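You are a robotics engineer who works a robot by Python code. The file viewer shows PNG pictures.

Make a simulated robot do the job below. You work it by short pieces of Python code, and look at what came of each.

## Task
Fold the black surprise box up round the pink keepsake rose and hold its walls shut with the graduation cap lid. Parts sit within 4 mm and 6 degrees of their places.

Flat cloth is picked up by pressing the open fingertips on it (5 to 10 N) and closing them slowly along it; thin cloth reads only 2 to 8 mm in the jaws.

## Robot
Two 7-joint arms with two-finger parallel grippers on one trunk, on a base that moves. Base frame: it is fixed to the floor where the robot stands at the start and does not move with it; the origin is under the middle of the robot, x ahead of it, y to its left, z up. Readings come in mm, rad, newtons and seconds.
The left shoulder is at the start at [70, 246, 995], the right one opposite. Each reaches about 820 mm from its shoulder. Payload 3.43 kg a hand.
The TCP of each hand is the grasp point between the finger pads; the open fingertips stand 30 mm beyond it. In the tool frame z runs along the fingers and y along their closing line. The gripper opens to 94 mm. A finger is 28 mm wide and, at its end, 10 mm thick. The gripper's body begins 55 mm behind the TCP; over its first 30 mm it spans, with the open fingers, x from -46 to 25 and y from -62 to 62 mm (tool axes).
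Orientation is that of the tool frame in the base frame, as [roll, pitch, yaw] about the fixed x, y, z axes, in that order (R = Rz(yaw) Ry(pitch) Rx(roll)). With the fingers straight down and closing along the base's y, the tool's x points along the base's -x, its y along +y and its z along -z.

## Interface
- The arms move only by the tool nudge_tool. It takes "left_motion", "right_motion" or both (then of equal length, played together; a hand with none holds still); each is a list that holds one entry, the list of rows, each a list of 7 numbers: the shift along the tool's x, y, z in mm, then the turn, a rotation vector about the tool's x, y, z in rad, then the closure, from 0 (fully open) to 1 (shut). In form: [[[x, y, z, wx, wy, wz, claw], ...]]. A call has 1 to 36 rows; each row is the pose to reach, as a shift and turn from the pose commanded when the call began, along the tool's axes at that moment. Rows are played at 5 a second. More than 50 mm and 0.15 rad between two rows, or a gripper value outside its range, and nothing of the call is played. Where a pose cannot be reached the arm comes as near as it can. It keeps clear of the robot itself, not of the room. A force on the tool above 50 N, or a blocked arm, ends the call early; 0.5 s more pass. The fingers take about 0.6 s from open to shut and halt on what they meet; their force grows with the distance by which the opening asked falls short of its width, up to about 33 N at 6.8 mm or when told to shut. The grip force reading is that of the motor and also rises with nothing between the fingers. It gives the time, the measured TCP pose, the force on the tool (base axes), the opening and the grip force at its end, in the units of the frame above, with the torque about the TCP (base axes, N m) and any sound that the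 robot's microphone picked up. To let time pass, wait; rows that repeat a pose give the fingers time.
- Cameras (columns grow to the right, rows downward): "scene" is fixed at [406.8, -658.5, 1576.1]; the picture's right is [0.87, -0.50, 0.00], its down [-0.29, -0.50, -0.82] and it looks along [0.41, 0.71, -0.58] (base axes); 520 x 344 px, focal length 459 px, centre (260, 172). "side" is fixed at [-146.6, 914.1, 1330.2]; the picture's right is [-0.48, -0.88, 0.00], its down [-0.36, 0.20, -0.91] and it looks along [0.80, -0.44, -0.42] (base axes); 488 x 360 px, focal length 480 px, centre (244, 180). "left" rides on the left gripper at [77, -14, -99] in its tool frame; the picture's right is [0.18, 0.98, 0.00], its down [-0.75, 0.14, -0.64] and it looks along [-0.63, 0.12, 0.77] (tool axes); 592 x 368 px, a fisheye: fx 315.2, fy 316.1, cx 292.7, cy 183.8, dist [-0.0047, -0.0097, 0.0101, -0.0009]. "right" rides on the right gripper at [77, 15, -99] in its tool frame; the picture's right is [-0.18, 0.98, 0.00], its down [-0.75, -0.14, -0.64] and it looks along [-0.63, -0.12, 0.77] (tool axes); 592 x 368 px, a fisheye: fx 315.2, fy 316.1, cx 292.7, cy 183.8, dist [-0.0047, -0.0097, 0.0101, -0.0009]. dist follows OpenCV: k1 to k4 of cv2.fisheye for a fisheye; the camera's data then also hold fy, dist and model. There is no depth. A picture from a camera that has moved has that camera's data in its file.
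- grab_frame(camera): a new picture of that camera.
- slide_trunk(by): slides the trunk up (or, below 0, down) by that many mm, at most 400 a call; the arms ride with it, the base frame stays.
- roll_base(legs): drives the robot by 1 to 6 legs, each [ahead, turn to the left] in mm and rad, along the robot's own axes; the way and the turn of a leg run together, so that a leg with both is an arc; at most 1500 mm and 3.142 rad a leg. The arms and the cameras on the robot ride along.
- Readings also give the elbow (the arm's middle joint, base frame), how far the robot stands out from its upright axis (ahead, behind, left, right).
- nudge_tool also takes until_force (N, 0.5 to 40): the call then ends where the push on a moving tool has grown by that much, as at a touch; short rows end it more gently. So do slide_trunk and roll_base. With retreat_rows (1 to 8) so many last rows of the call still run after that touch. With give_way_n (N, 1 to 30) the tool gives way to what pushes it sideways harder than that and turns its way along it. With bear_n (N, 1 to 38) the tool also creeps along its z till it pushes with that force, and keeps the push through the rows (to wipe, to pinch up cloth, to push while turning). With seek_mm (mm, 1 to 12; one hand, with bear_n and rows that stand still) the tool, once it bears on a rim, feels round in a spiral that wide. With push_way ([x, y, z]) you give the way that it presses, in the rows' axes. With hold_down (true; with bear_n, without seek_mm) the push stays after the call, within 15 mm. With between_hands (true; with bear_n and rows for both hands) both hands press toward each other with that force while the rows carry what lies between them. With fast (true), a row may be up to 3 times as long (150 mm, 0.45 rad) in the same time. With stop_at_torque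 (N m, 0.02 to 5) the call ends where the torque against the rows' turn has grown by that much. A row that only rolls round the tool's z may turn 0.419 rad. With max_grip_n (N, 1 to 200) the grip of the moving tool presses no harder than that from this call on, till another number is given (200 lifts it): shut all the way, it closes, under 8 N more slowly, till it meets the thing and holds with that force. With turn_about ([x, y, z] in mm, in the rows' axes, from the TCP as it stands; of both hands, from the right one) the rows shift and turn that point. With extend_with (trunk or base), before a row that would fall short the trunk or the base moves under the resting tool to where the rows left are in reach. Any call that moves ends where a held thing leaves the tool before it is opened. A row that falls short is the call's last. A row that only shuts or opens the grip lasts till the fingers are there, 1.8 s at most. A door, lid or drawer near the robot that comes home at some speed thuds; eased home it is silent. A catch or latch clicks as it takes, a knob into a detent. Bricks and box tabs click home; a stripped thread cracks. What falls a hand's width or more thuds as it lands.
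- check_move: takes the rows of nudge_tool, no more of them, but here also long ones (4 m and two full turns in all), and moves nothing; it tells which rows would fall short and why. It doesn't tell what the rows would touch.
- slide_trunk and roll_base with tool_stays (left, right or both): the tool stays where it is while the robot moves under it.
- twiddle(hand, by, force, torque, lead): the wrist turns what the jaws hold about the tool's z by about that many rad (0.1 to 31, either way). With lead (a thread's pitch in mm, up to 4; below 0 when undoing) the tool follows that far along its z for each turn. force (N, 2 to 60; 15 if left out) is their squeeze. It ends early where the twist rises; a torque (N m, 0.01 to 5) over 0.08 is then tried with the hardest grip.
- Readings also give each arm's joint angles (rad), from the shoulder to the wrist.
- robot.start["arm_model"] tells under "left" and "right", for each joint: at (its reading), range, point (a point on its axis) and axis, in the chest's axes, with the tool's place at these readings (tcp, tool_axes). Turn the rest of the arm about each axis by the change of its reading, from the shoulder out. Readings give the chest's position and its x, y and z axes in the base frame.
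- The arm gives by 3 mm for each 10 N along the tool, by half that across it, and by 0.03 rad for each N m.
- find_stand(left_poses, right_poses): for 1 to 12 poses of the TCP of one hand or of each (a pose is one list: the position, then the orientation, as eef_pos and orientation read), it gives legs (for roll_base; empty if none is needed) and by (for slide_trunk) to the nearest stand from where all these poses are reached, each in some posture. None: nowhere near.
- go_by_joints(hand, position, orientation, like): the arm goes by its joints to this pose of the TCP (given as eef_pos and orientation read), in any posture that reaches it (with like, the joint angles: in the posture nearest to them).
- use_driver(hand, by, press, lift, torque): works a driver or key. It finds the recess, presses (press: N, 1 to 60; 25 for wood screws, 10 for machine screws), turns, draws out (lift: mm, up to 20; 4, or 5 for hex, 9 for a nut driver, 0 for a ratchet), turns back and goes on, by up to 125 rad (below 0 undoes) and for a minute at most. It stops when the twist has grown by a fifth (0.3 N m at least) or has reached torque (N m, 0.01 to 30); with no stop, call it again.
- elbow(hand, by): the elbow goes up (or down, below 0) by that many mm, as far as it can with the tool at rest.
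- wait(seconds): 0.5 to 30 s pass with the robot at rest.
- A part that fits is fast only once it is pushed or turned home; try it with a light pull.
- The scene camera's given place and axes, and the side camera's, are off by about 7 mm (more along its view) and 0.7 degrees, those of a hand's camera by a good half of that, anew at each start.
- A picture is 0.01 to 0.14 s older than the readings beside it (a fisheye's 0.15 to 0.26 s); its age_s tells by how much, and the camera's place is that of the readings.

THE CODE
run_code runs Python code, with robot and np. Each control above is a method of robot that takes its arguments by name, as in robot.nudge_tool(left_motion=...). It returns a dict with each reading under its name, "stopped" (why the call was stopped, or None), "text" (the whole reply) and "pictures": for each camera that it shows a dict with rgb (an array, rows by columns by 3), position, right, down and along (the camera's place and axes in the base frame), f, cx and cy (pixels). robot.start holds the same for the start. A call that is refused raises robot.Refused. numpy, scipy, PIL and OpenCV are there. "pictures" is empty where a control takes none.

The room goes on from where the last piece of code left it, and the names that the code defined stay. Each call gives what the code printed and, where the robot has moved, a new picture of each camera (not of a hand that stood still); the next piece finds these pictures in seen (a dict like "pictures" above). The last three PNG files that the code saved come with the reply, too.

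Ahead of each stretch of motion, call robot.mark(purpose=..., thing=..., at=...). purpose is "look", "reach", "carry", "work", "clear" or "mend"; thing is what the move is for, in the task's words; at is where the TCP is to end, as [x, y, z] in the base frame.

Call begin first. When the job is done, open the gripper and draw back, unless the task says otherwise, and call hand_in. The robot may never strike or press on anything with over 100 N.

Request:
begin()

```text
The code runs in /workdir/runs/start0.
time_s: 0.0
left_eef_pos: [422.7, 186.9, 1043.6]
left_orientation: [-3.14, 0.0, -3.141]
left_contact_force: [-0.1, -0.4, 0.2]
left_moment: [-0.02, 0.0, -0.01]
left_grip_width: 94.0
left_gripper_force: 0.1
left_joint angles: [2.681, 0.738, 0.948, 1.829, 1.691, 1.986, -2.943]
left_elbow: [187.2, 423.0, 1192.0]
right_eef_pos: [342.0, -106.8, 1018.3]
right_orientation: [3.141, 0.0, -3.141]
right_contact_force: [0.0, 0.2, 0.1]
right_moment: [0.02, -0.01, -0.03]
right_grip_width: 93.8
right_gripper_force: 0.0
right_joint angles: [2.96, 0.511, 0.827, 2.063, 0.002, -1.637, 1.44]
right_elbow: [136.0, -370.3, 1249.4]
trunk travel left (down, up): [-575.0, 265.0]
robot x, y, heading: [5.2, -1.8, 0.002]
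stands out: [478.0, 272.0, 502.0, 444.0]
chest position: [-0.7, 0.3, 995.6]
chest axes: [[1.0, 0.0, -0.0001], [0.0, 1.0, 0.0], [0.0001, 0.0, 1.0]]
at 0 s; pictures: scene, right, left, side
```

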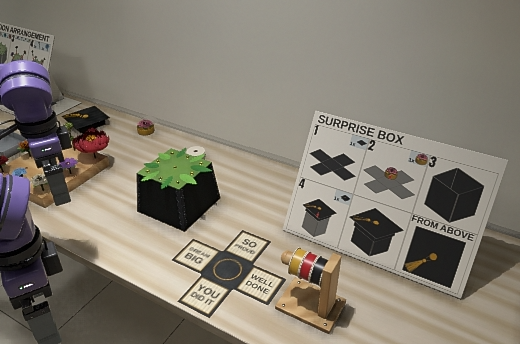

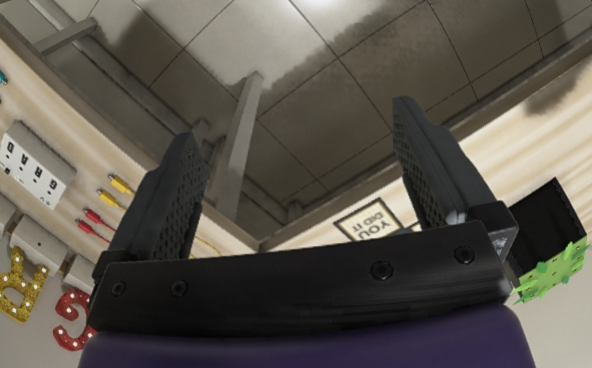

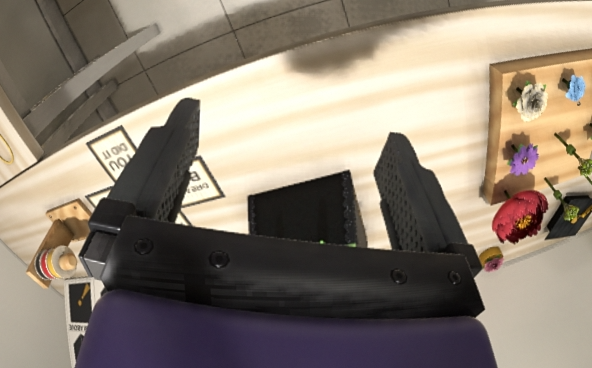

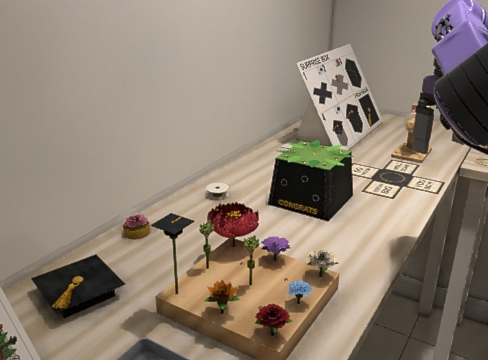

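```python
from PIL import Image
import cv2, json
S=robot.start
print({k:v for k,v in S.items() if k not in('pictures','text')})
P=S['pictures']
for k,p in P.items():
    print(k,{a:b for a,b in p.items() if a!='rgb'})
def crop(p,box,s,name):
    im=Image.fromarray(np.asarray(p['rgb'] if isinstance(p,dict) else p).astype('uint8')).crop(box)
    im=im.resize((int(im.width*s),int(im.height*s)),Image.LANCZOS); im.save(name)
crop(P['scene'],(270,100,520,310),5,'a.png')
crop(P['scene'],(0,80,300,330),4,'b.png')
crop(P['side'],(0,130,488,360),3,'c.png')
```

```text
{'stopped': None, 'time_s': 0.0, 'left_eef_pos': [422.7, 186.9, 1043.6], 'left_orientation': [-3.14, 0.0, -3.141], 'left_contact_force': [-0.1, -0.4, 0.2], 'left_moment': [-0.02, 0.0, -0.01], 'left_grip_width': 94.0, 'left_gripper_force': 0.1, 'left_joint angles': [2.681, 0.738, 0.948, 1.829, 1.691, 1.986, -2.943], 'left_elbow': [187.2, 423.0, 1192.0], 'right_eef_pos': [342.0, -106.8, 1018.3], 'right_orientation': [3.141, 0.0, -3.141], 'right_contact_force': [0.0, 0.2, 0.1], 'right_moment': [0.02, -0.01, -0.03], 'right_grip_width': 93.8, 'right_gripper_force': 0.0, 'right_joint angles': [2.96, 0.511, 0.827, 2.063, 0.002, -1.637, 1.44], 'right_elbow': [136.0, -370.3, 1249.4], 'trunk travel left (down, up)': [-575.0, 265.0], 'robot x, y, heading': [5.2, -1.8, 0.002], 'stands out': [478.0, 272.0, 502.0, 444.0], 'chest position': [-0.7, 0.3, 995.6], 'chest axes': [[1.0, 0.0, -0.0001], [0.0, 1.0, 0.0], [0.0001, 0.0, 1.0]], 'arm_model': {'left': {'at': [2.68065, 0.73775, 0.94702, 1.82841, 1.69157, 1.98688, -2.94332], 'range': [[-1.15192, 2.96706], [-0.40143, 2.56563], [-2.56563, 2.56563], [0.03491, 2.51327], [-2.86234, 2.86234], [-2.86234, 2.86234], [-3.00197, 3.00197]], 'point': [[69.9, 177.0, 0.1], [69.9, 246.2, 0.1], [98.5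, 304.7, 57.7], [187.9, 423.2, 198.8], [273.4, 357.4, 225.2], [422.8, 186.4, 237.2], [422.8, 186.4, 182.2]], 'axis': [[0.0, -1.0, 0.0], [-0.8957, 0.0, 0.4447], [-0.329, -0.6727, -0.6628], [0.5523, 0.4322, -0.7128], [-0.6569, 0.7521, -0.0529], [0.1703, 0.8489, 0.5003], [-0.0003, -0.0001, 1.0]], 'slides': [False, False, False, False, False, False, False], 'tcp': [422.9, 186.4, 47.2], 'tool_axes': [[-1.0, -0.0002, -0.0003], [-0.0002, 1.0, 0.0001], [0.0003, 0.0001, -1.0]]}, 'right': {'at': [2.96008, 0.51208, 0.82676, 2.0635, 0.00227, -1.63625, 1.43937], 'range': [[-1.15192, 2.96706], [-0.40143, 2.56563], [-2.56563, 2.56563], [0.03491, 2.51327], [-2.86234, 2.86234], [-2.86234, 2.86234], [-3.00197, 3.00197]], 'point': [[69.9, -177.1, 0.1], [69.9, -246.3, 0.1], [83.6, -288.9, 74.5], [137.1, -369.2, 255.2], [212.5, -287.7, 259.4], [342.1, -106.5, 213.7], [342.1, -106.5, 158.7]], 'axis': [[0.0, -1.0, 0.0], [0.9836, 0.0, -0.1804], [0.1573, -0.4901, 0.8574], [-0.6638, 0.5903, 0.4592], [0.5698, 0.7969, -0.2008], [0.8589, -0.1124, -0.4997], [0.0005, 0.0, -1.0]], 'slides': [False, False, False, False, False, False, False], 'tcp': [342.2, -106.5, 23.7], 'tool_axes': [[-1.0, -0.0012, -0.0005], [-0.0012, 1.0, 0.0], [0.0005, 0.0, -1.0]]}}}
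scene {'position': array([ 406.8, -658.5, 1576.1]), 'right': array([ 0.8654, -0.5011,  0.    ]), 'down': array([-0.2894, -0.4998, -0.8163]), 'along': array([ 0.4091,  0.7064, -0.5776]), 'f': 459.1, 'cx': 260.0, 'cy': 172.0, 'age_s': 0.025}
right {'position': array([ 264.2,  -90.6, 1117. ]), 'right': array([ 0.1835,  0.983 , -0.0017]), 'down': array([ 0.7542, -0.1397,  0.6418]), 'along': array([ 0.6306, -0.1191, -0.767 ]), 'f': 315.2, 'cx': 292.7, 'cy': 183.8, 'fy': 316.1, 'dist': array([-0.0047, -0.0097,  0.0101, -0.0009]), 'model': 'fisheye', 'age_s': 0.222}
left {'position': array([ 346.2,  170.8, 1141.1]), 'right': array([-0.1853,  0.9827, -0.0016]), 'down': array([0.7531, 0.143 , 0.6421]), 'along': array([ 0.6312,  0.1177, -0.7666]), 'f': 315.2, 'cx': 292.7, 'cy': 183.8, 'fy': 316.1, 'dist': array([-0.0047, -0.0097,  0.0101, -0.0009]), 'model': 'fisheye', 'age_s': 0.226}
side {'position': array([-146.6,  914.1, 1330.2]), 'right': array([-0.4824, -0.876 ,  0.    ]), 'down': array([-0.3638,  0.2003, -0.9097]), 'along': array([ 0.7969, -0.4388, -0.4153]), 'f': 480.1, 'cx': 244.0, 'cy': 180.0, 'age_s': 0.018}
at 0 s; pictures: a.png, b.png, c.png
```

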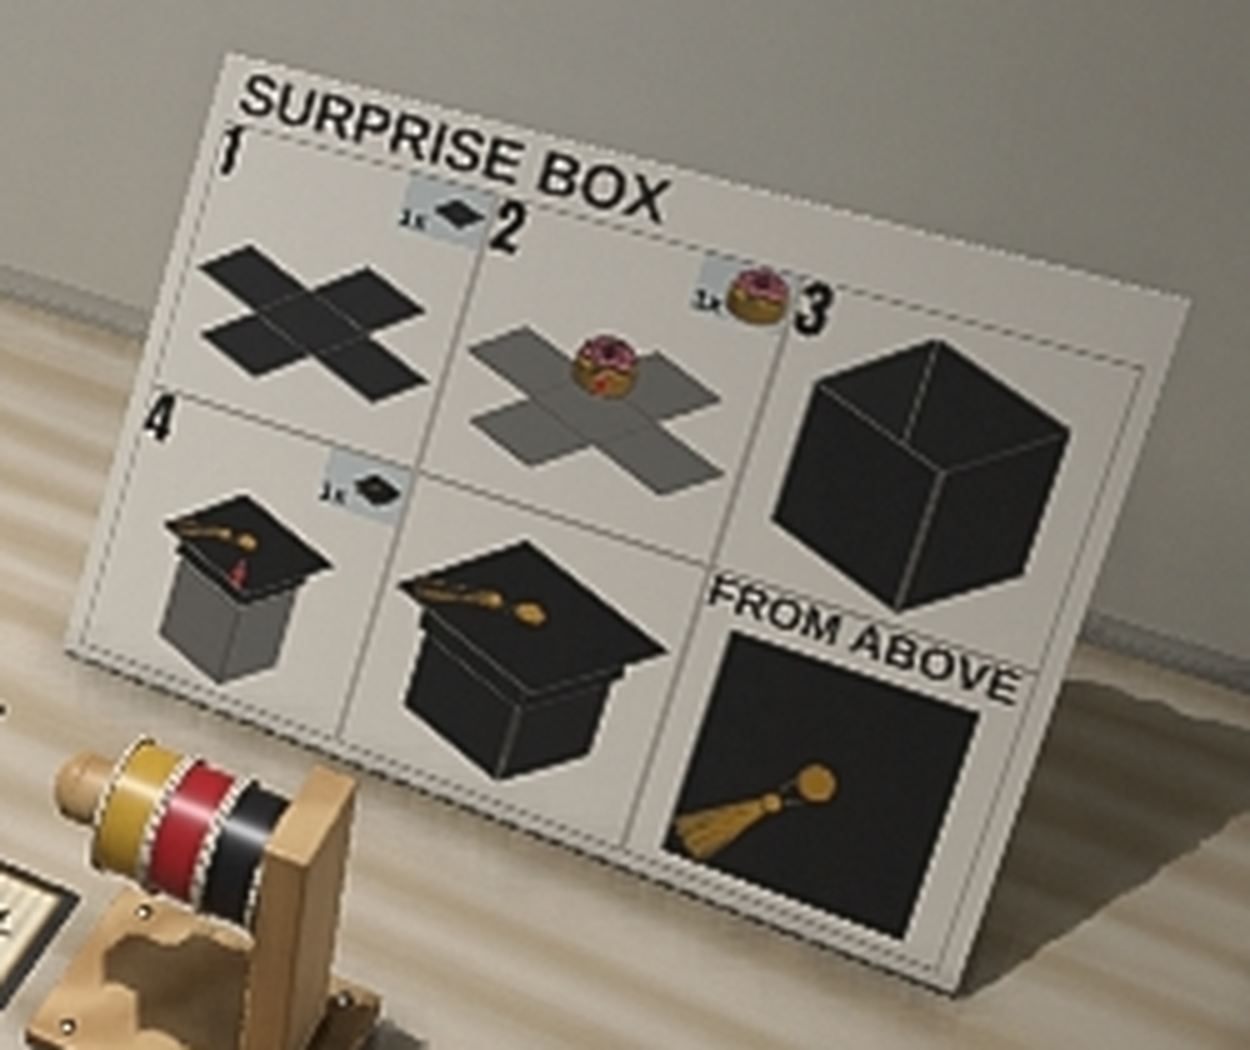

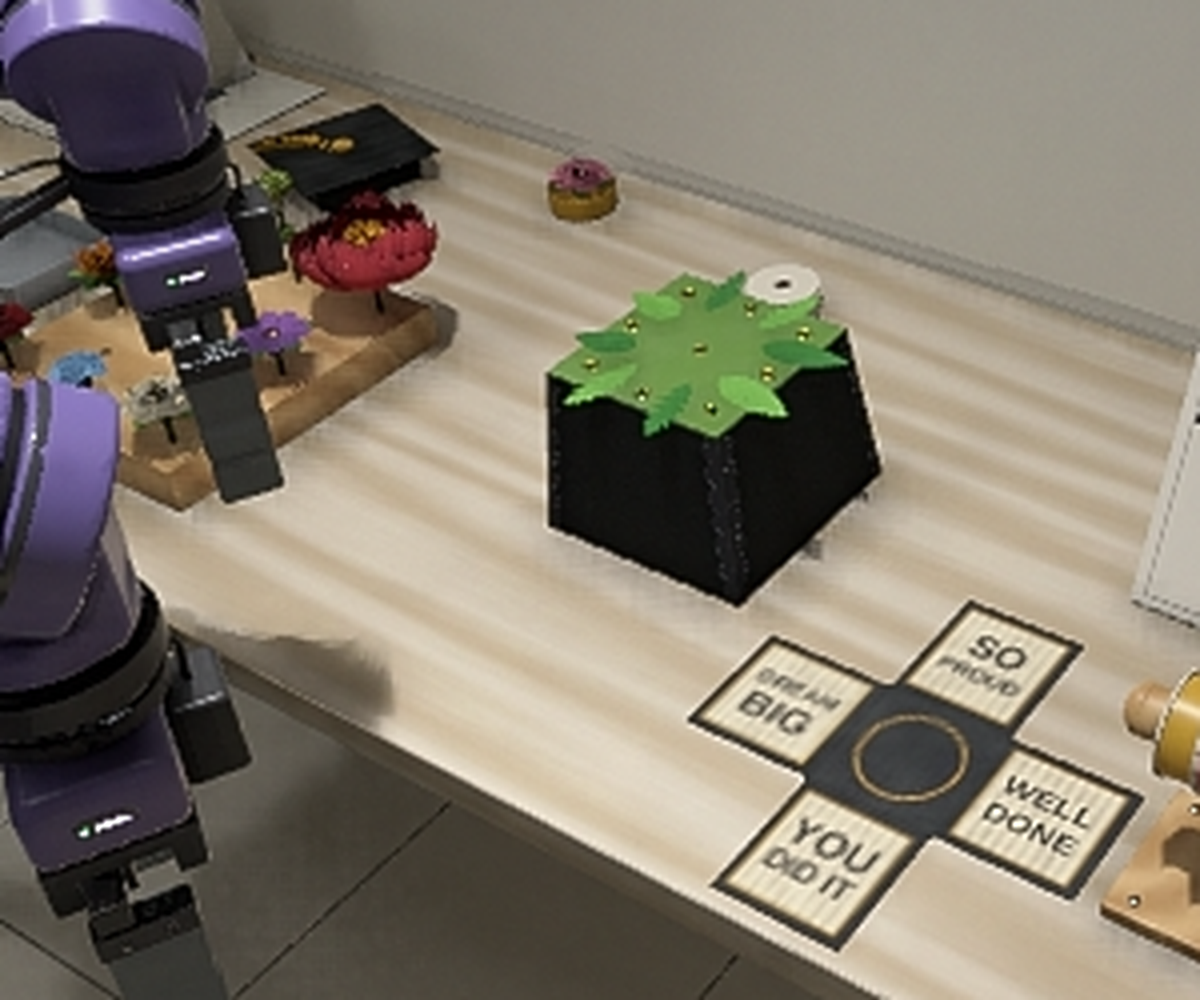

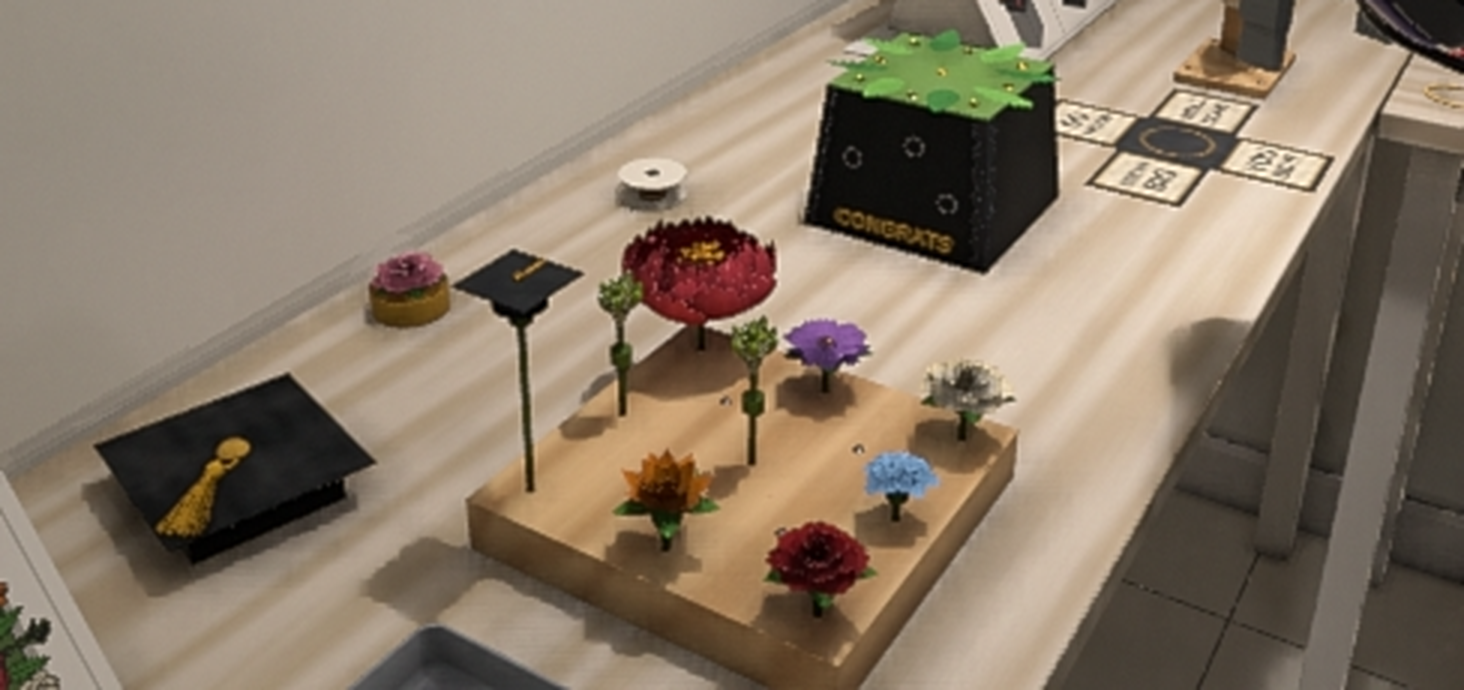

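```python
from scipy.spatial.transform import Rotation as Ro
from scipy.optimize import least_squares
def ray(p,u,v):
    if p.get('model')=='fisheye':
        K=np.array([[p['f'],0,p['cx']],[0,p['fy'],p['cy']],[0,0,1.]])
        x,y=(u-p['cx'])/p['f'],(v-p['cy'])/p['fy']
        rd=np.hypot(x,y); th=rd; k=p['dist']
        for _ in range(20):
            f=th*(1+k[0]*th**2+k[1]*th**4+k[2]*th**6+k[3]*th**8)-rd
            df=1+3*k[0]*th**2+5*k[1]*th**4+7*k[2]*th**6+9*k[3]*th**8
            th-=f/df
        s=np.sin(th)/max(rd,1e-9)
        d=np.array(p['right'])*x*s+np.array(p['down'])*y*s+np.array(p['along'])*np.cos(th)
    else:
        d=np.array(p['right'])*(u-p['cx'])/p['f']+np.array(p['down'])*(v-p['cy'])/p['f']+np.array(p['along'])
    return np.array(p['position'],float),d/np.linalg.norm(d)
def proj(p,X):
    X=np.atleast_2d(np.array(X,float))-np.array(p['position'])
    x,y,z=X@np.array(p['right']),X@np.array(p['down']),X@np.array(p['along'])
    if p.get('model')=='fisheye':
        r=np.hypot(x,y); th=np.arctan2(r,z); k=p['dist']
        rd=th*(1+k[0]*th**2+k[1]*th**4+k[2]*th**6+k[3]*th**8)
        return np.c_[p['cx']+p['f']*rd*x/np.maximum(r,1e-9),p['cy']+p['fy']*rd*y/np.maximum(r,1e-9)]
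    return np.c_[p['cx']+p['f']*x/z,p['cy']+p['f']*y/z]
def onz(p,u,v,z):
    o,d=ray(p,u,v); return o+d*(z-o[2])/d[2]
def tri(*obs):
    A=np.zeros((3,3));b=np.zeros(3);rs=[ray(*o) for o in obs]
    for o,d in rs:
        M=np.eye(3)-np.outer(d,d);A+=M;b+=M@o
    X=np.linalg.solve(A,b)
    return X.round(1),[round(float(np.linalg.norm(np.cross(X-o,d))),1) for o,d in rs]
from PIL import ImageDraw
def zoom(p,box,s,name,grid=10,gamma=1.0,pts=None,lines=None):
    a=np.asarray(p['rgb']).astype(float)
    a=(255*(a/255)**gamma).astype('uint8')
    im=Image.fromarray(a).crop(box); im=im.resize((int(im.width*s),int(im.height*s)),Image.BICUBIC)
    d=ImageDraw.Draw(im)
    f=lambda u,v:((u+.5-box[0])*s,(v+.5-box[1])*s)
    if grid:
        for u in range((box[0]//grid+1)*grid,box[2],grid):
            x=f(u,0)[0]; d.line([(x,0),(x,8)],fill=(255,0,0)); d.text((x+2,8),str(u),fill=(255,0,0))
        for v in range((box[1]//grid+1)*grid,box[3],grid):
            y=f(0,v)[1]; d.line([(0,y),(8,y)],fill=(255,0,0)); d.text((10,y-5),str(v),fill=(255,0,0))
    if pts is not None:
        for u,v in pts:
            x,y=f(u,v); d.ellipse([x-3,y-3,x+3,y+3],outline=(0,255,255))
    if lines is not None:
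        for L in lines:
            d.line([f(u,v) for u,v in L],fill=(0,255,255))
    im.save(name)
def multi(cam,n=6):
    ps=[robot.grab_frame(camera=cam) for _ in range(n)]
    ps=[q['pictures'][cam] for q in ps]
    p=dict(ps[-1]); p['rgb']=np.mean([q['rgb'] for q in ps],0); return p
sc=multi('scene');sd=multi('side')
print(robot.grab_frame(camera='left')['text'])
zoom(sc,(160,220,300,330),9,'a.png')
zoom(sd,(340,150,460,210),11,'b.png')
zoom(sd,(20,200,170,330),8,'c.png',gamma=0.6)
```

```text
taken
at 0 s; pictures: a.png, b.png, c.png
```

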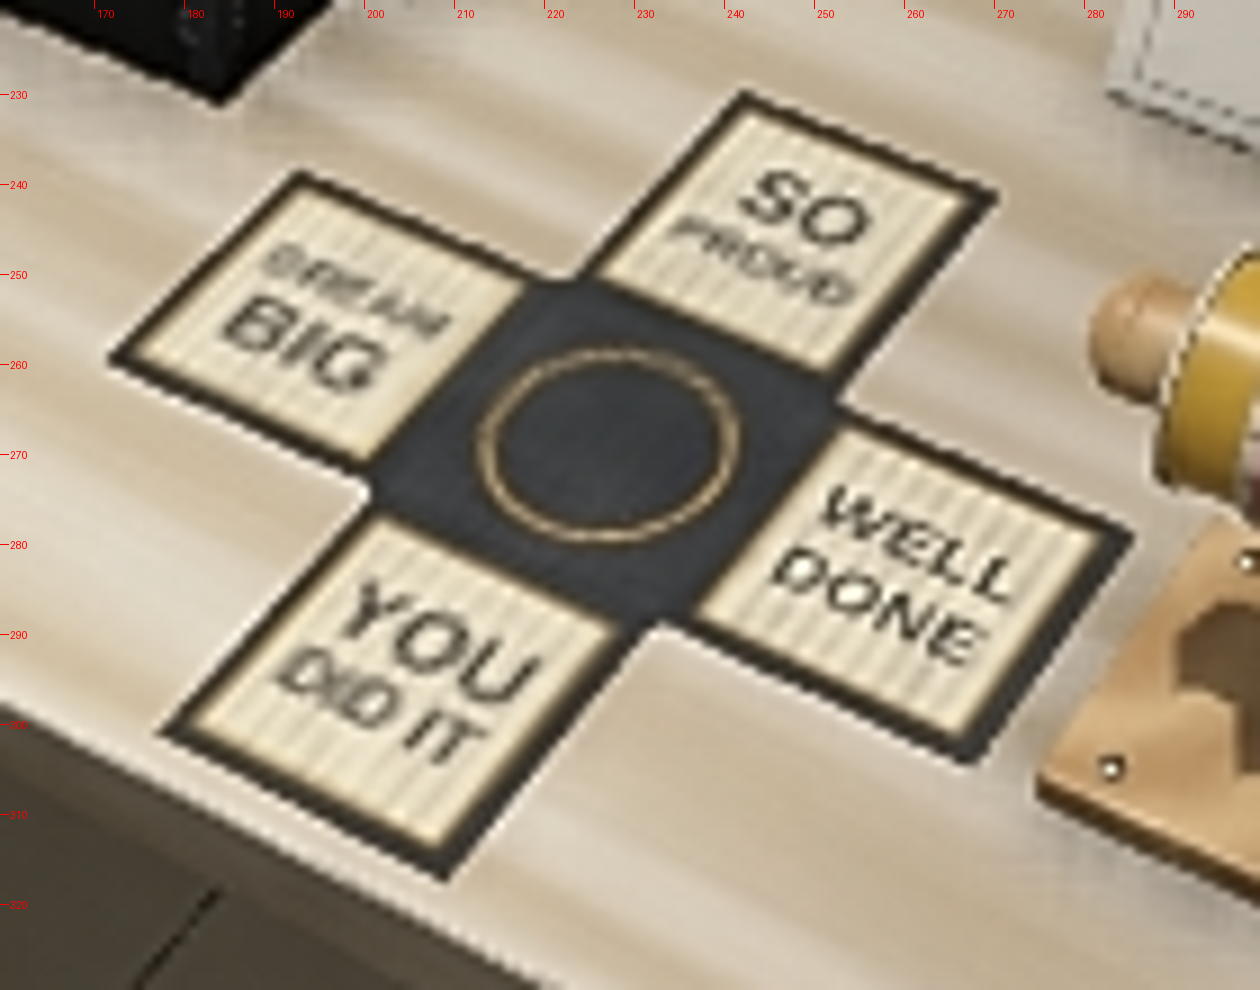

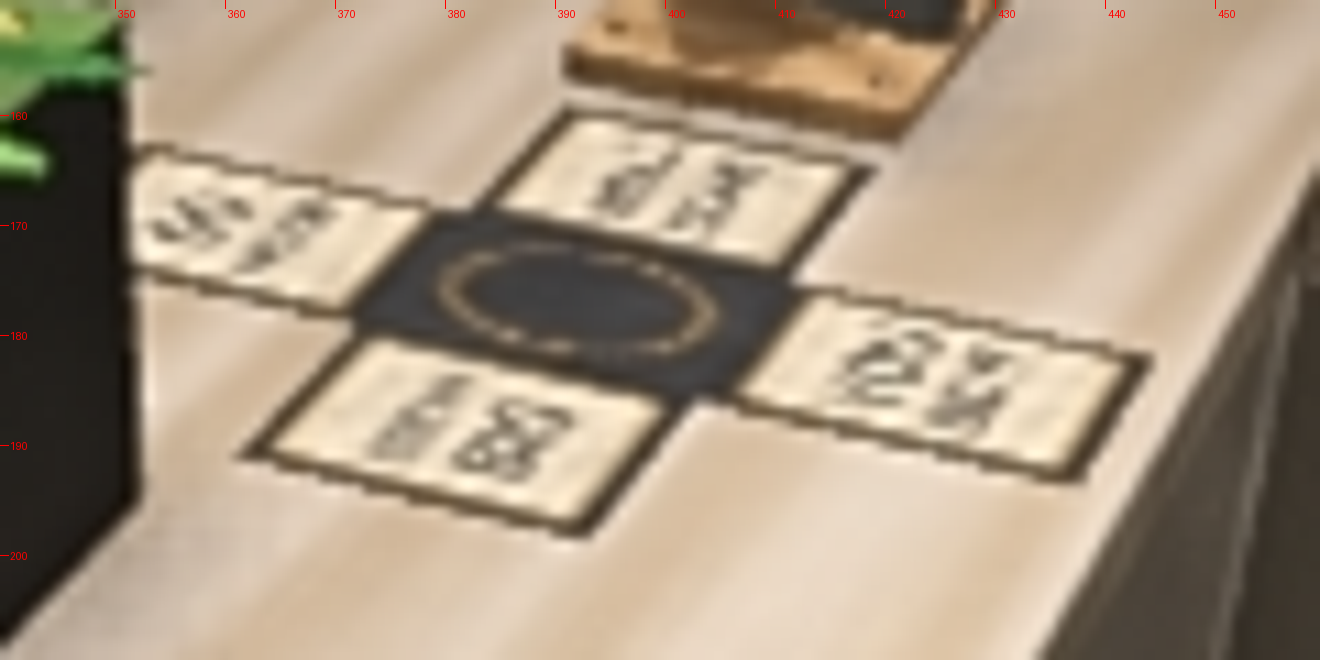

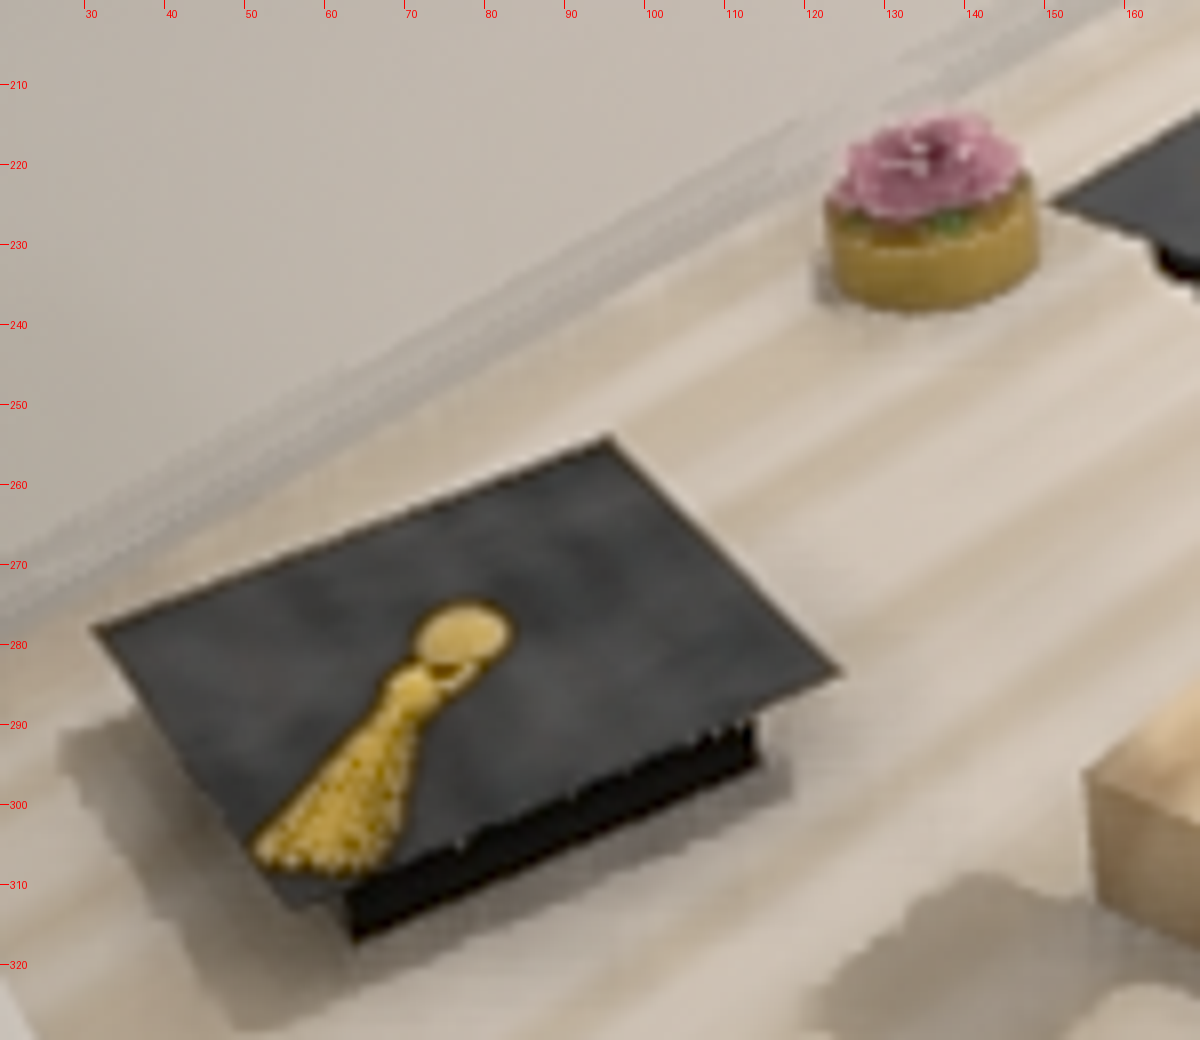

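```python
def zp(box,s,x,y): return (x/s+box[0]-.5,y/s+box[1]-.5)
A=lambda x,y:zp((160,220),9,x,y); B=lambda x,y:zp((340,150),11,x,y); C=lambda x,y:zp((20,200),8,x,y)
pairs={'DB_far':(A(298,168),B(235,460)),'DB_near':(A(105,360),B(588,541)),'Y_left':(A(155,735),B(1080,485)),'Y_right':(A(446,884),B(1155,355)),
'W_near':(A(972,768),B(876,165)),'W_far':(A(1137,536),B(566,104)),'S_right':(A(1001,195),B(148,143)),'ctr':(A(608,445),B(577,297))}
for k,(a,b) in pairs.items(): print(k,tri((sc,*a),(sd,*b)))
zoom(sc,(50,95,170,150),11,'a.png',gamma=0.6)
lf=multi('left');rt=multi('right')
zoom(lf,(0,100,300,368),4,'b.png',grid=20)
zoom(rt,(292,120,592,368),4,'c.png',grid=20)
```

```text
DB_far (array([671.8, 127.8, 800.9]), [3.2, 3.2])
DB_near (array([601.3,  87.5, 801. ]), [3.0, 3.0])
Y_left (array([567.8, -30.5, 801.3]), [3.1, 3.1])
Y_right (array([ 608.3, -102.5,  801.8]), [3.4, 3.4])
W_near (array([ 725.6, -135.1,  802.3]), [4.1, 4.1])
W_far (array([796. , -95.7, 802.3]), [4.0, 4.0])
S_right (array([828. ,  21.1, 803. ]), [4.2, 4.2])
ctr (array([698.6,  -4.5, 802.8]), [3.1, 3.1])
at 0 s; pictures: a.png, b.png, c.png
```

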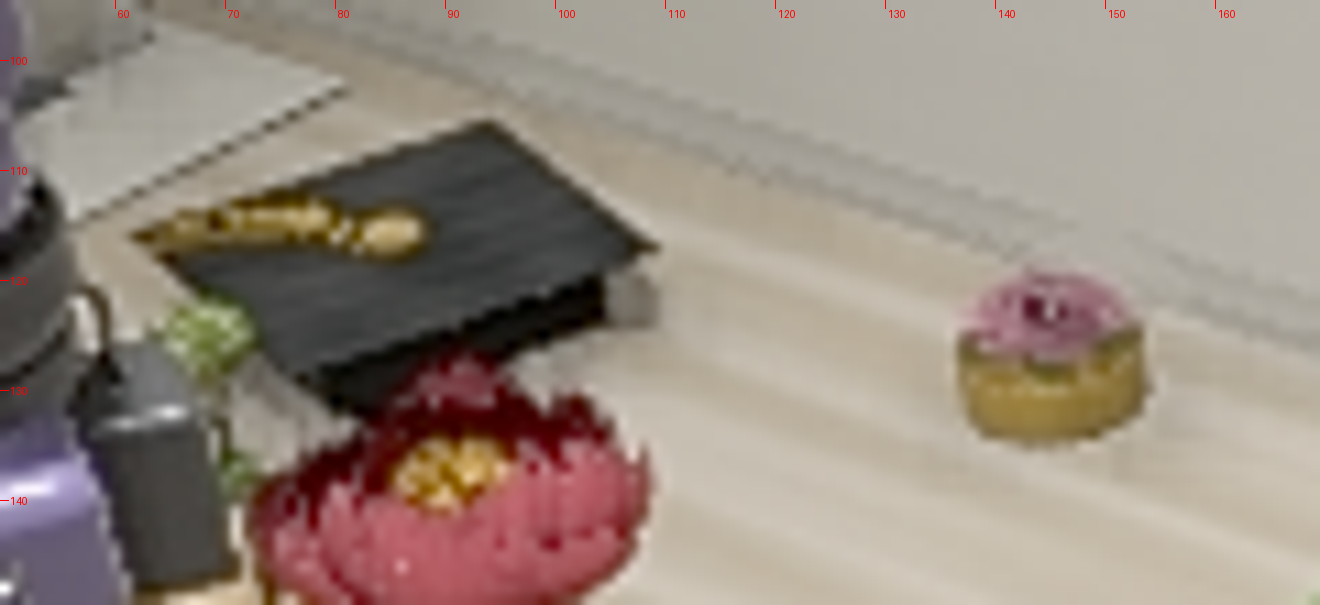

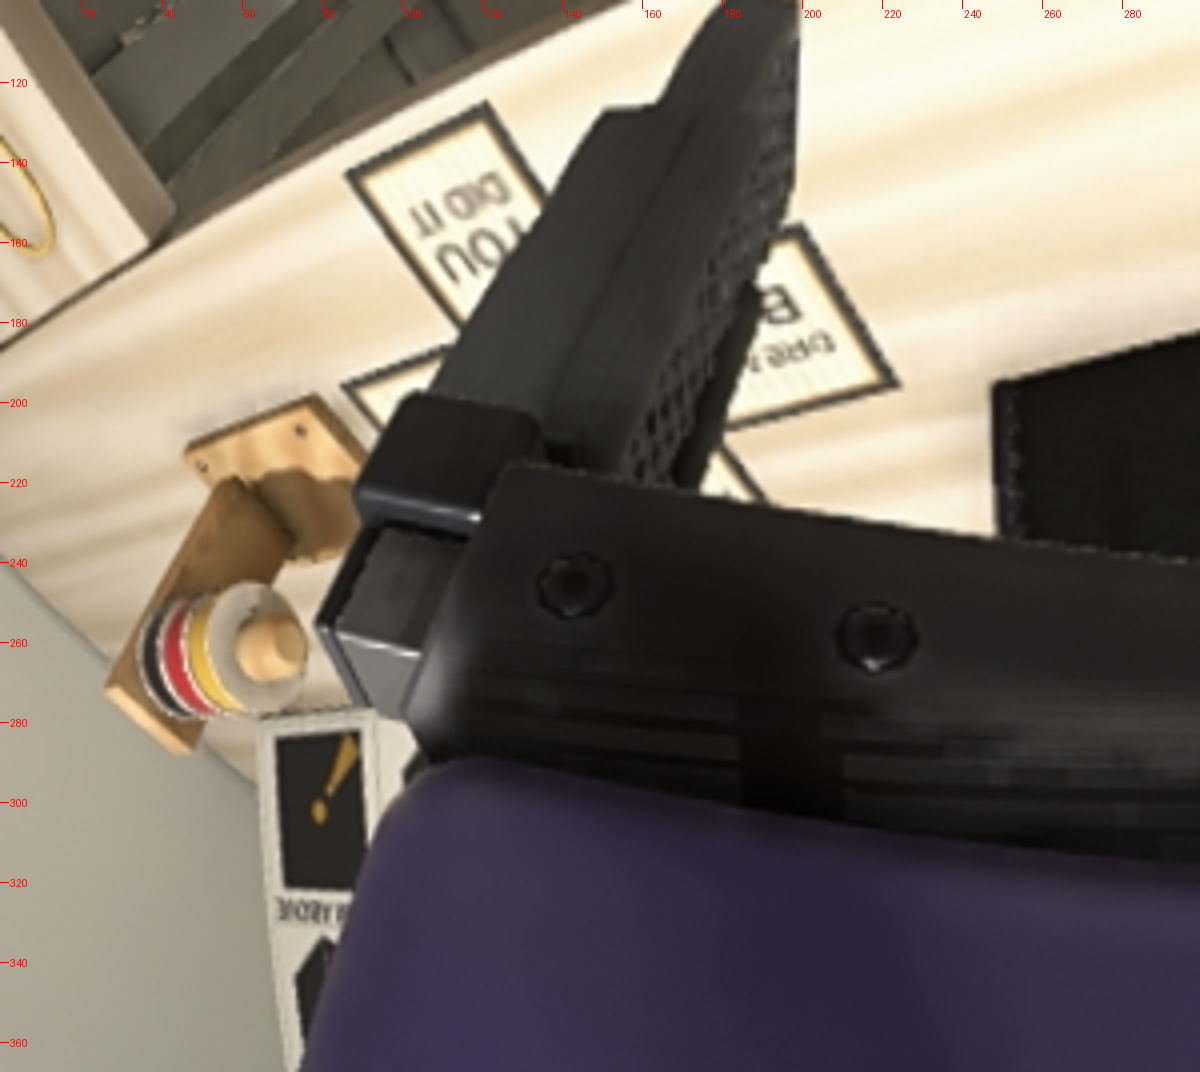

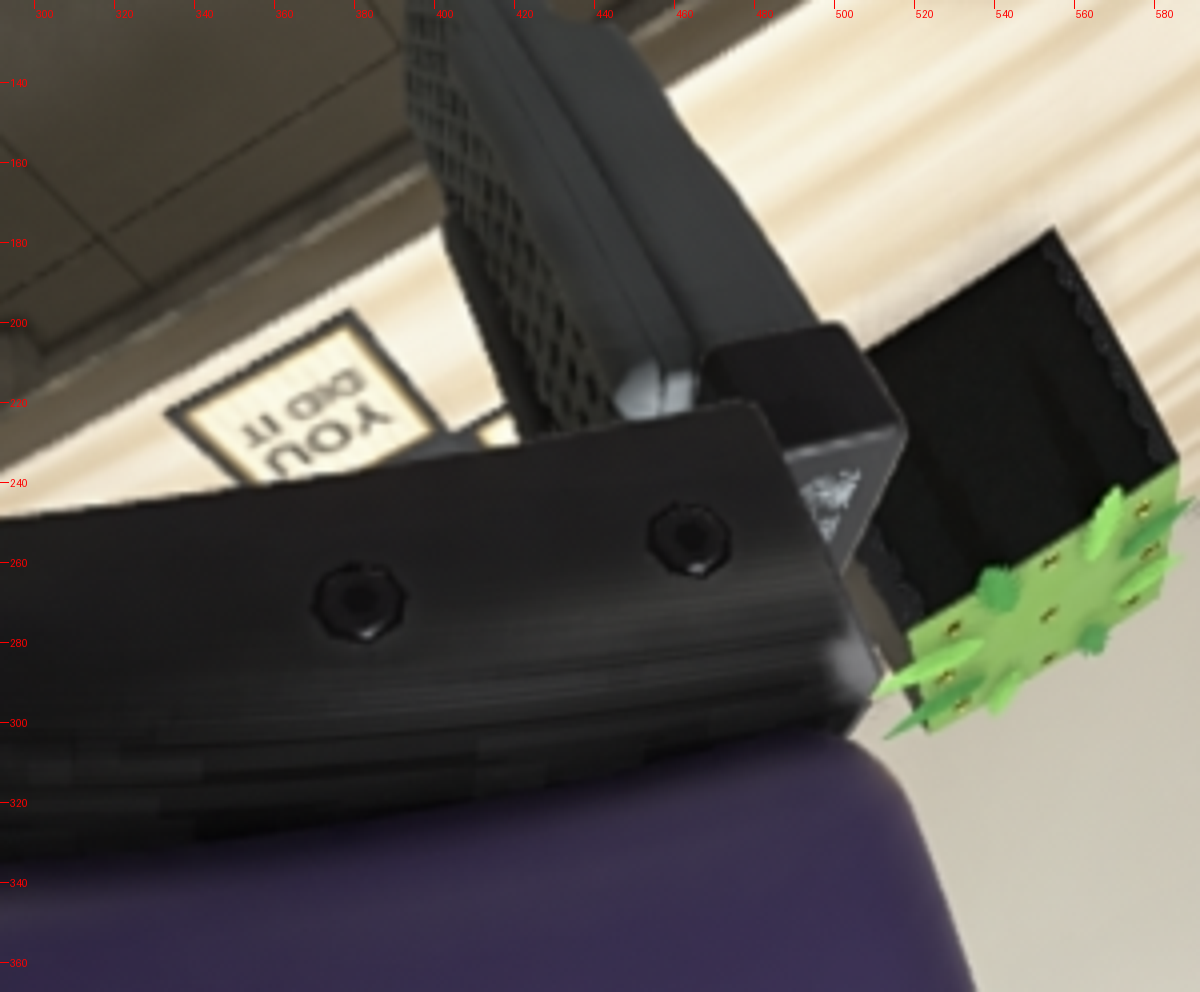

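```python
A2=lambda x,y:zp((50,95),11,x,y); L_=lambda x,y:zp((0,100),4,x,y); R_=lambda x,y:zp((292,120),4,x,y)
obs={k:{'sc':a,'sd':b} for k,(a,b) in pairs.items()}
obs['Y_left'].update(lf=L_(487,99),rt=R_(350,307)); obs['Y_right'].update(lf=L_(344,173),rt=R_(163,412))
obs['DB_near'].update(lf=L_(803,222)); obs['DB_far'].update(lf=L_(903,386)); obs['W_near'].update(lf=L_(339,385))
obs['lid_t']={'sc':A2(128,235),'sd':C(290,915)}
obs['lid_b']={'sc':A2(488,118),'sd':C(90,628)}
obs['lid_c']={'sc':A2(660,246),'sd':C(610,433)}
obs['lid_d']={'sc':A2(285,380),'sd':C(846,673)}
obs['btn']={'sc':A2(392,230),'sd':C(463,634)}
obs['rose']={'sc':A2(1045,308),'sd':C(932,152)}
Bb=lambda x,y:zp((0,80),4,x,y); Cc=lambda x,y:zp((0,130),3,x,y)
obs['pot_nl']={'sc':Bb(549,526),'sd':Cc(987,272),'rt':R_(1054,227),'lf':(350.5,170)}
obs['pot_nr']={'sc':A(221,106),'sd':B(142,498),'lf':L_(992,381)}
obs['pot_top']={'sc':Bb(700,349),'sd':Cc(941,72),'rt':R_(1048,614)}
obs['spool']={'sc':Bb(782,285),'sd':Cc(652,173)}
obs['purple']={'sc':Bb(272,331),'sd':Cc(827,342),'lf':(523,158)}
cams={'sc':sc,'sd':sd,'lf':lf,'rt':rt}
for k,o in obs.items(): print(k,tri(*[(cams[c],*uv) for c,uv in o.items()]))
def pert(p,x):
    q=dict(p); R=Ro.from_rotvec(x[3:]).as_matrix()
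    q['position']=np.array(p['position'])+x[:3]
    for a in('right','down','along'): q[a]=R@np.array(p[a])
    return q
names=list(obs); cn=list(cams)
flat=['DB_far','DB_near','Y_left','Y_right','W_near','W_far','S_right','ctr']
def res(x):
    r=[];cc={}
    for i,c in enumerate(cn):
        cc[c]=pert(cams[c],x[6*i:6*i+6]); f=1 if i<2 else .55
        r+=list(x[6*i:6*i+3]/(4.5*f))+list(x[6*i+3:6*i+6]/(0.007*f))
    X=x[24:].reshape(-1,3)
    for j,k in enumerate(names):
        for c,uv in obs[k].items(): r+=list((proj(cc[c],X[j])[0]-uv)/0.5)
    z=np.array([X[names.index(k),2] for k in flat]); r+=list((z-z.mean())/0.4)
    z=np.array([X[names.index(k),2] for k in ['lid_t','lid_b','lid_c','lid_d']]); r+=list((z-z.mean())/0.4)
    return np.array(r)
x0=np.r_[np.zeros(24),np.concatenate([tri(*[(cams[c],*uv) for c,uv in obs[k].items()])[0] for k in names])]
sol=least_squares(res,x0,loss='soft_l1',x_scale='jac')
print(sol.x[:24].reshape(4,6).round(4),np.abs(sol.fun).max())
PT=dict(zip(names,sol.x[24:].reshape(-1,3)))
for k in names: print(k,PT[k].round(1))
cor={c:sol.x[6*i:6*i+6] for i,c in enumerate(cn)}
for a,b in [('lid_t','lid_b'),('lid_b','lid_c'),('lid_c','lid_d'),('lid_d','lid_t'),('DB_near','DB_far'),('Y_right','Y_left'),('W_near','W_far'),('W_near','DB_near'),('W_far','DB_far'),('Y_right','S_right')]:
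    d=PT[b]-PT[a]; print(a,b,np.linalg.norm(d).round(1),np.degrees(np.arctan2(d[1],d[0])).round(1))
```

```text
DB_far (array([671.1, 128.5, 800.1]), [4.0, 2.7, 1.8])
DB_near (array([600.9,  89.2, 800.4]), [3.1, 3.4, 1.8])
Y_left (array([567.6, -27.2, 800.4]), [3.2, 4.6, 2.4, 1.4])
Y_right (array([608.1, -98.1, 799.9]), [3.9, 5.5, 3.0, 2.2])
W_near (array([ 725.5, -132.8,  799.7]), [4.9, 4.7, 3.9])
W_far (array([796. , -95.7, 802.3]), [4.0, 4.0])
S_right (array([828. ,  21.1, 803. ]), [4.2, 4.2])
ctr (array([698.6,  -4.5, 802.8]), [3.1, 3.1])
lid_t (array([516.3, 884.3, 828.1]), [0.7, 0.7])
lid_b (array([632.2, 906.4, 829.4]), [1.1, 1.1])
lid_c (array([656.1, 790. , 829.8]), [0.1, 0.1])
lid_d (array([539.1, 767.2, 828.4]), [1.0, 1.0])
btn (array([586.7, 836.7, 832.9]), [0.6, 0.6])
rose (array([744.1, 684.8, 834. ]), [0.1, 0.1])
pot_nl (array([586.7, 295.8, 802.7]), [2.0, 1.4, 1.1, 0.6])
pot_nr (array([662.9, 161.8, 800.6]), [3.4, 1.3, 2.6])
pot_top (array([694.1, 268. , 921. ]), [2.2, 1.7, 1.0])
spool (array([824.2, 456.8, 822.9]), [1.1, 1.1])
purple (array([474.6, 506.4, 866.3]), [5.3, 1.3, 5.6])
[[-4.2730e-01  1.6140e-01 -2.8373e+00 -2.0000e-04  2.8000e-03 -6.1000e-03]
 [ 1.9890e-01  1.1376e+00 -3.1592e+00 -2.0000e-04  8.0000e-04  6.9000e-03]
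 [-4.4650e-01  8.0830e-01  4.4508e+00  2.9000e-03 -3.0000e-04  1.9000e-03]
 [ 5.1900e-01 -1.3000e+00 -6.7910e-01 -1.6000e-03  7.0000e-04 -1.7000e-03]] 1.7983227665434443
DB_far [677.3 130.8 795.2]
DB_near [606.7  91.1 795.3]
Y_left [572.7 -27.3 795.3]
Y_right [613.2 -98.6 795.2]
W_near [ 731.2 -132.2  795.3]
W_far [802.5 -92.5 795.2]
S_right [835.2  24.8 795.3]
ctr [704.4  -0.8 795.3]
lid_t [522.2 889.9 821.3]
lid_b [640.3 913.1 821.4]
lid_c [663.9 795.6 821.4]
lid_d [545.7 772.2 821.4]
btn [593.8 842.4 825.3]
rose [751.9 690.2 826.4]
pot_nl [592.5 300.8 796.9]
pot_nr [669.2 164.4 794.8]
pot_top [700.7 271.5 915.5]
spool [831.9 461.5 815.2]
purple [477.9 512.4 862.1]
lid_t lid_b 120.4 11.1
lid_b lid_c 119.9 -78.6
lid_c lid_d 120.5 -168.8
lid_d lid_t 120.1 101.3
DB_near DB_far 81.0 29.3
Y_right Y_left 82.0 119.6
W_near W_far 81.6 29.1
W_near DB_near 255.7 119.1
W_far DB_far 256.0 119.3
Y_right S_right 254.0 29.1
at 0 s; pictures: none, as the robot has not moved
```

```python
SC=pert(sc,cor['sc']);SD=pert(sd,cor['sd']);LF=pert(lf,cor['lf']);RT=pert(rt,cor['rt'])
TH=np.radians(29.25); U=np.array([np.cos(TH),np.sin(TH),0]); V=np.array([-np.sin(TH),np.cos(TH),0]); Z=np.array([0,0,1.])
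uv=lambda X:np.array([X@U,X@V,X[2]]).round(1)
for k in names: print(k,uv(PT[k]))
zt=794.5
print('skirt',onz(SD,*C(355,945),zt),onz(SD,*C(762,768),zt),onz(SC,*A2(605,325),zt))
print('edge1',uv(onz(SC,*A(0,700),zt)),uv(onz(SC,*A(540,988),zt)),uv(onz(SD,*B(1035,658),zt)),uv(onz(LF,*L_(150,243),zt)),uv(onz(LF,500,22,zt)))
print('edge2',uv(onz(LF,*L_(0,30),zt)),uv(onz(RT,258,250,zt)),uv(onz(RT,100,135,zt)),uv(onz(RT,2,42,zt)))
print('stand base',uv(onz(SC,*A(1037,800),zt)),uv(onz(SD,*B(565,78),zt)),uv(onz(SD,*B(900,142),zt)))
X=tri((SC,*A(1140,335)),(LF,*L_(272,648)));print('knob',uv(X[0]),X[1])
print('card foot',uv(onz(SC,283,230,zt)),uv(onz(SC,461,299,zt)))
X=tri((SC,315.5,111),(SD,292,67));print('card top',uv(X[0]),X[1])
X=tri((SC,*Bb(365,233)),(SD,*Cc(700,252)));print('peony',uv(X[0]),X[1])
b=onz(SD,*Cc(530,492),zt+25);print('minicap foot',uv(b))
for z in(930,940,950,960,970): print(z,uv(onz(SD,*Cc(519,280),z)))
print('wall',uv(onz(SC,200,140,zt)),uv(onz(SD,60,255,zt)))
zoom(SC,(265,235,365,344),9,'a.png')
zoom(SD,(340,90,488,360),4,'b.png',gamma=.7)
zoom(RT,(0,0,592,368),2.4,'c.png',grid=50,gamma=.7)
```

```text
DB_far [ 654.9 -216.9  795.2]
DB_near [ 573.8 -216.9  795.3]
Y_left [ 486.4 -303.7  795.3]
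Y_right [ 486.8 -385.7  795.2]
W_near [ 573.3 -472.6  795.3]
W_far [ 655.  -472.8  795.2]
S_right [ 740.8 -386.5  795.3]
ctr [ 614.2 -344.9  795.3]
lid_t [890.4 521.3 821.3]
lid_b [1004.8  483.8  821.4]
lid_c [968.  369.8 821.4]
lid_d [853.4 407.1 821.4]
btn [929.7 444.8 825.3]
rose [993.2 234.8 826.4]
pot_nl [663.9 -27.1 796.9]
pot_nr [ 664.2 -183.5  794.8]
pot_top [ 744.  -105.5  915.5]
spool [951.3  -3.8 815.2]
purple [667.3 213.6 862.1]
skirt [540.93236759 878.3912484  794.5       ] [558.18253896 790.14149333 794.5       ] [644.12683968 806.59607577 794.5       ]
edge1 [ 476.3 -264.9  794.5] [ 475.  -419.5  794.5] [ 476.1 -213.3  794.5] [ 470.9 -521.6  794.5] [499.9 212.4 794.5]
edge2 [ 350.6 -524.2  794.5] [ 464.  -518.4  794.5] [ 159.9 -527.9  794.5] [ -50.1 -525.   794.5]
stand base [ 574.  -489.6  794.5] [ 661.1 -491.7  794.5] [ 572.9 -493.9  794.5]
knob [ 615.6 -490.4  908.1] [0.4, 0.4]
card foot [ 792.4 -392.9  794.5] [ 792.6 -816.9  794.5]
card top [ 952.1 -388.4 1049. ] [2.8, 2.8]
peony [759.2 212.8 896.3] [0.5, 0.5]
minicap foot [764.1 379.1 819.5]
930 [792.3 344.5 930. ]
940 [780.4 357.8 940. ]
950 [768.5 371.  950. ]
960 [756.6 384.2 960. ]
970 [744.7 397.5 970. ]
wall [1035.9   41.8  794.5] [1059.   384.3  794.5]
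at 0 s; pictures: a.png, b.png, c.png
```

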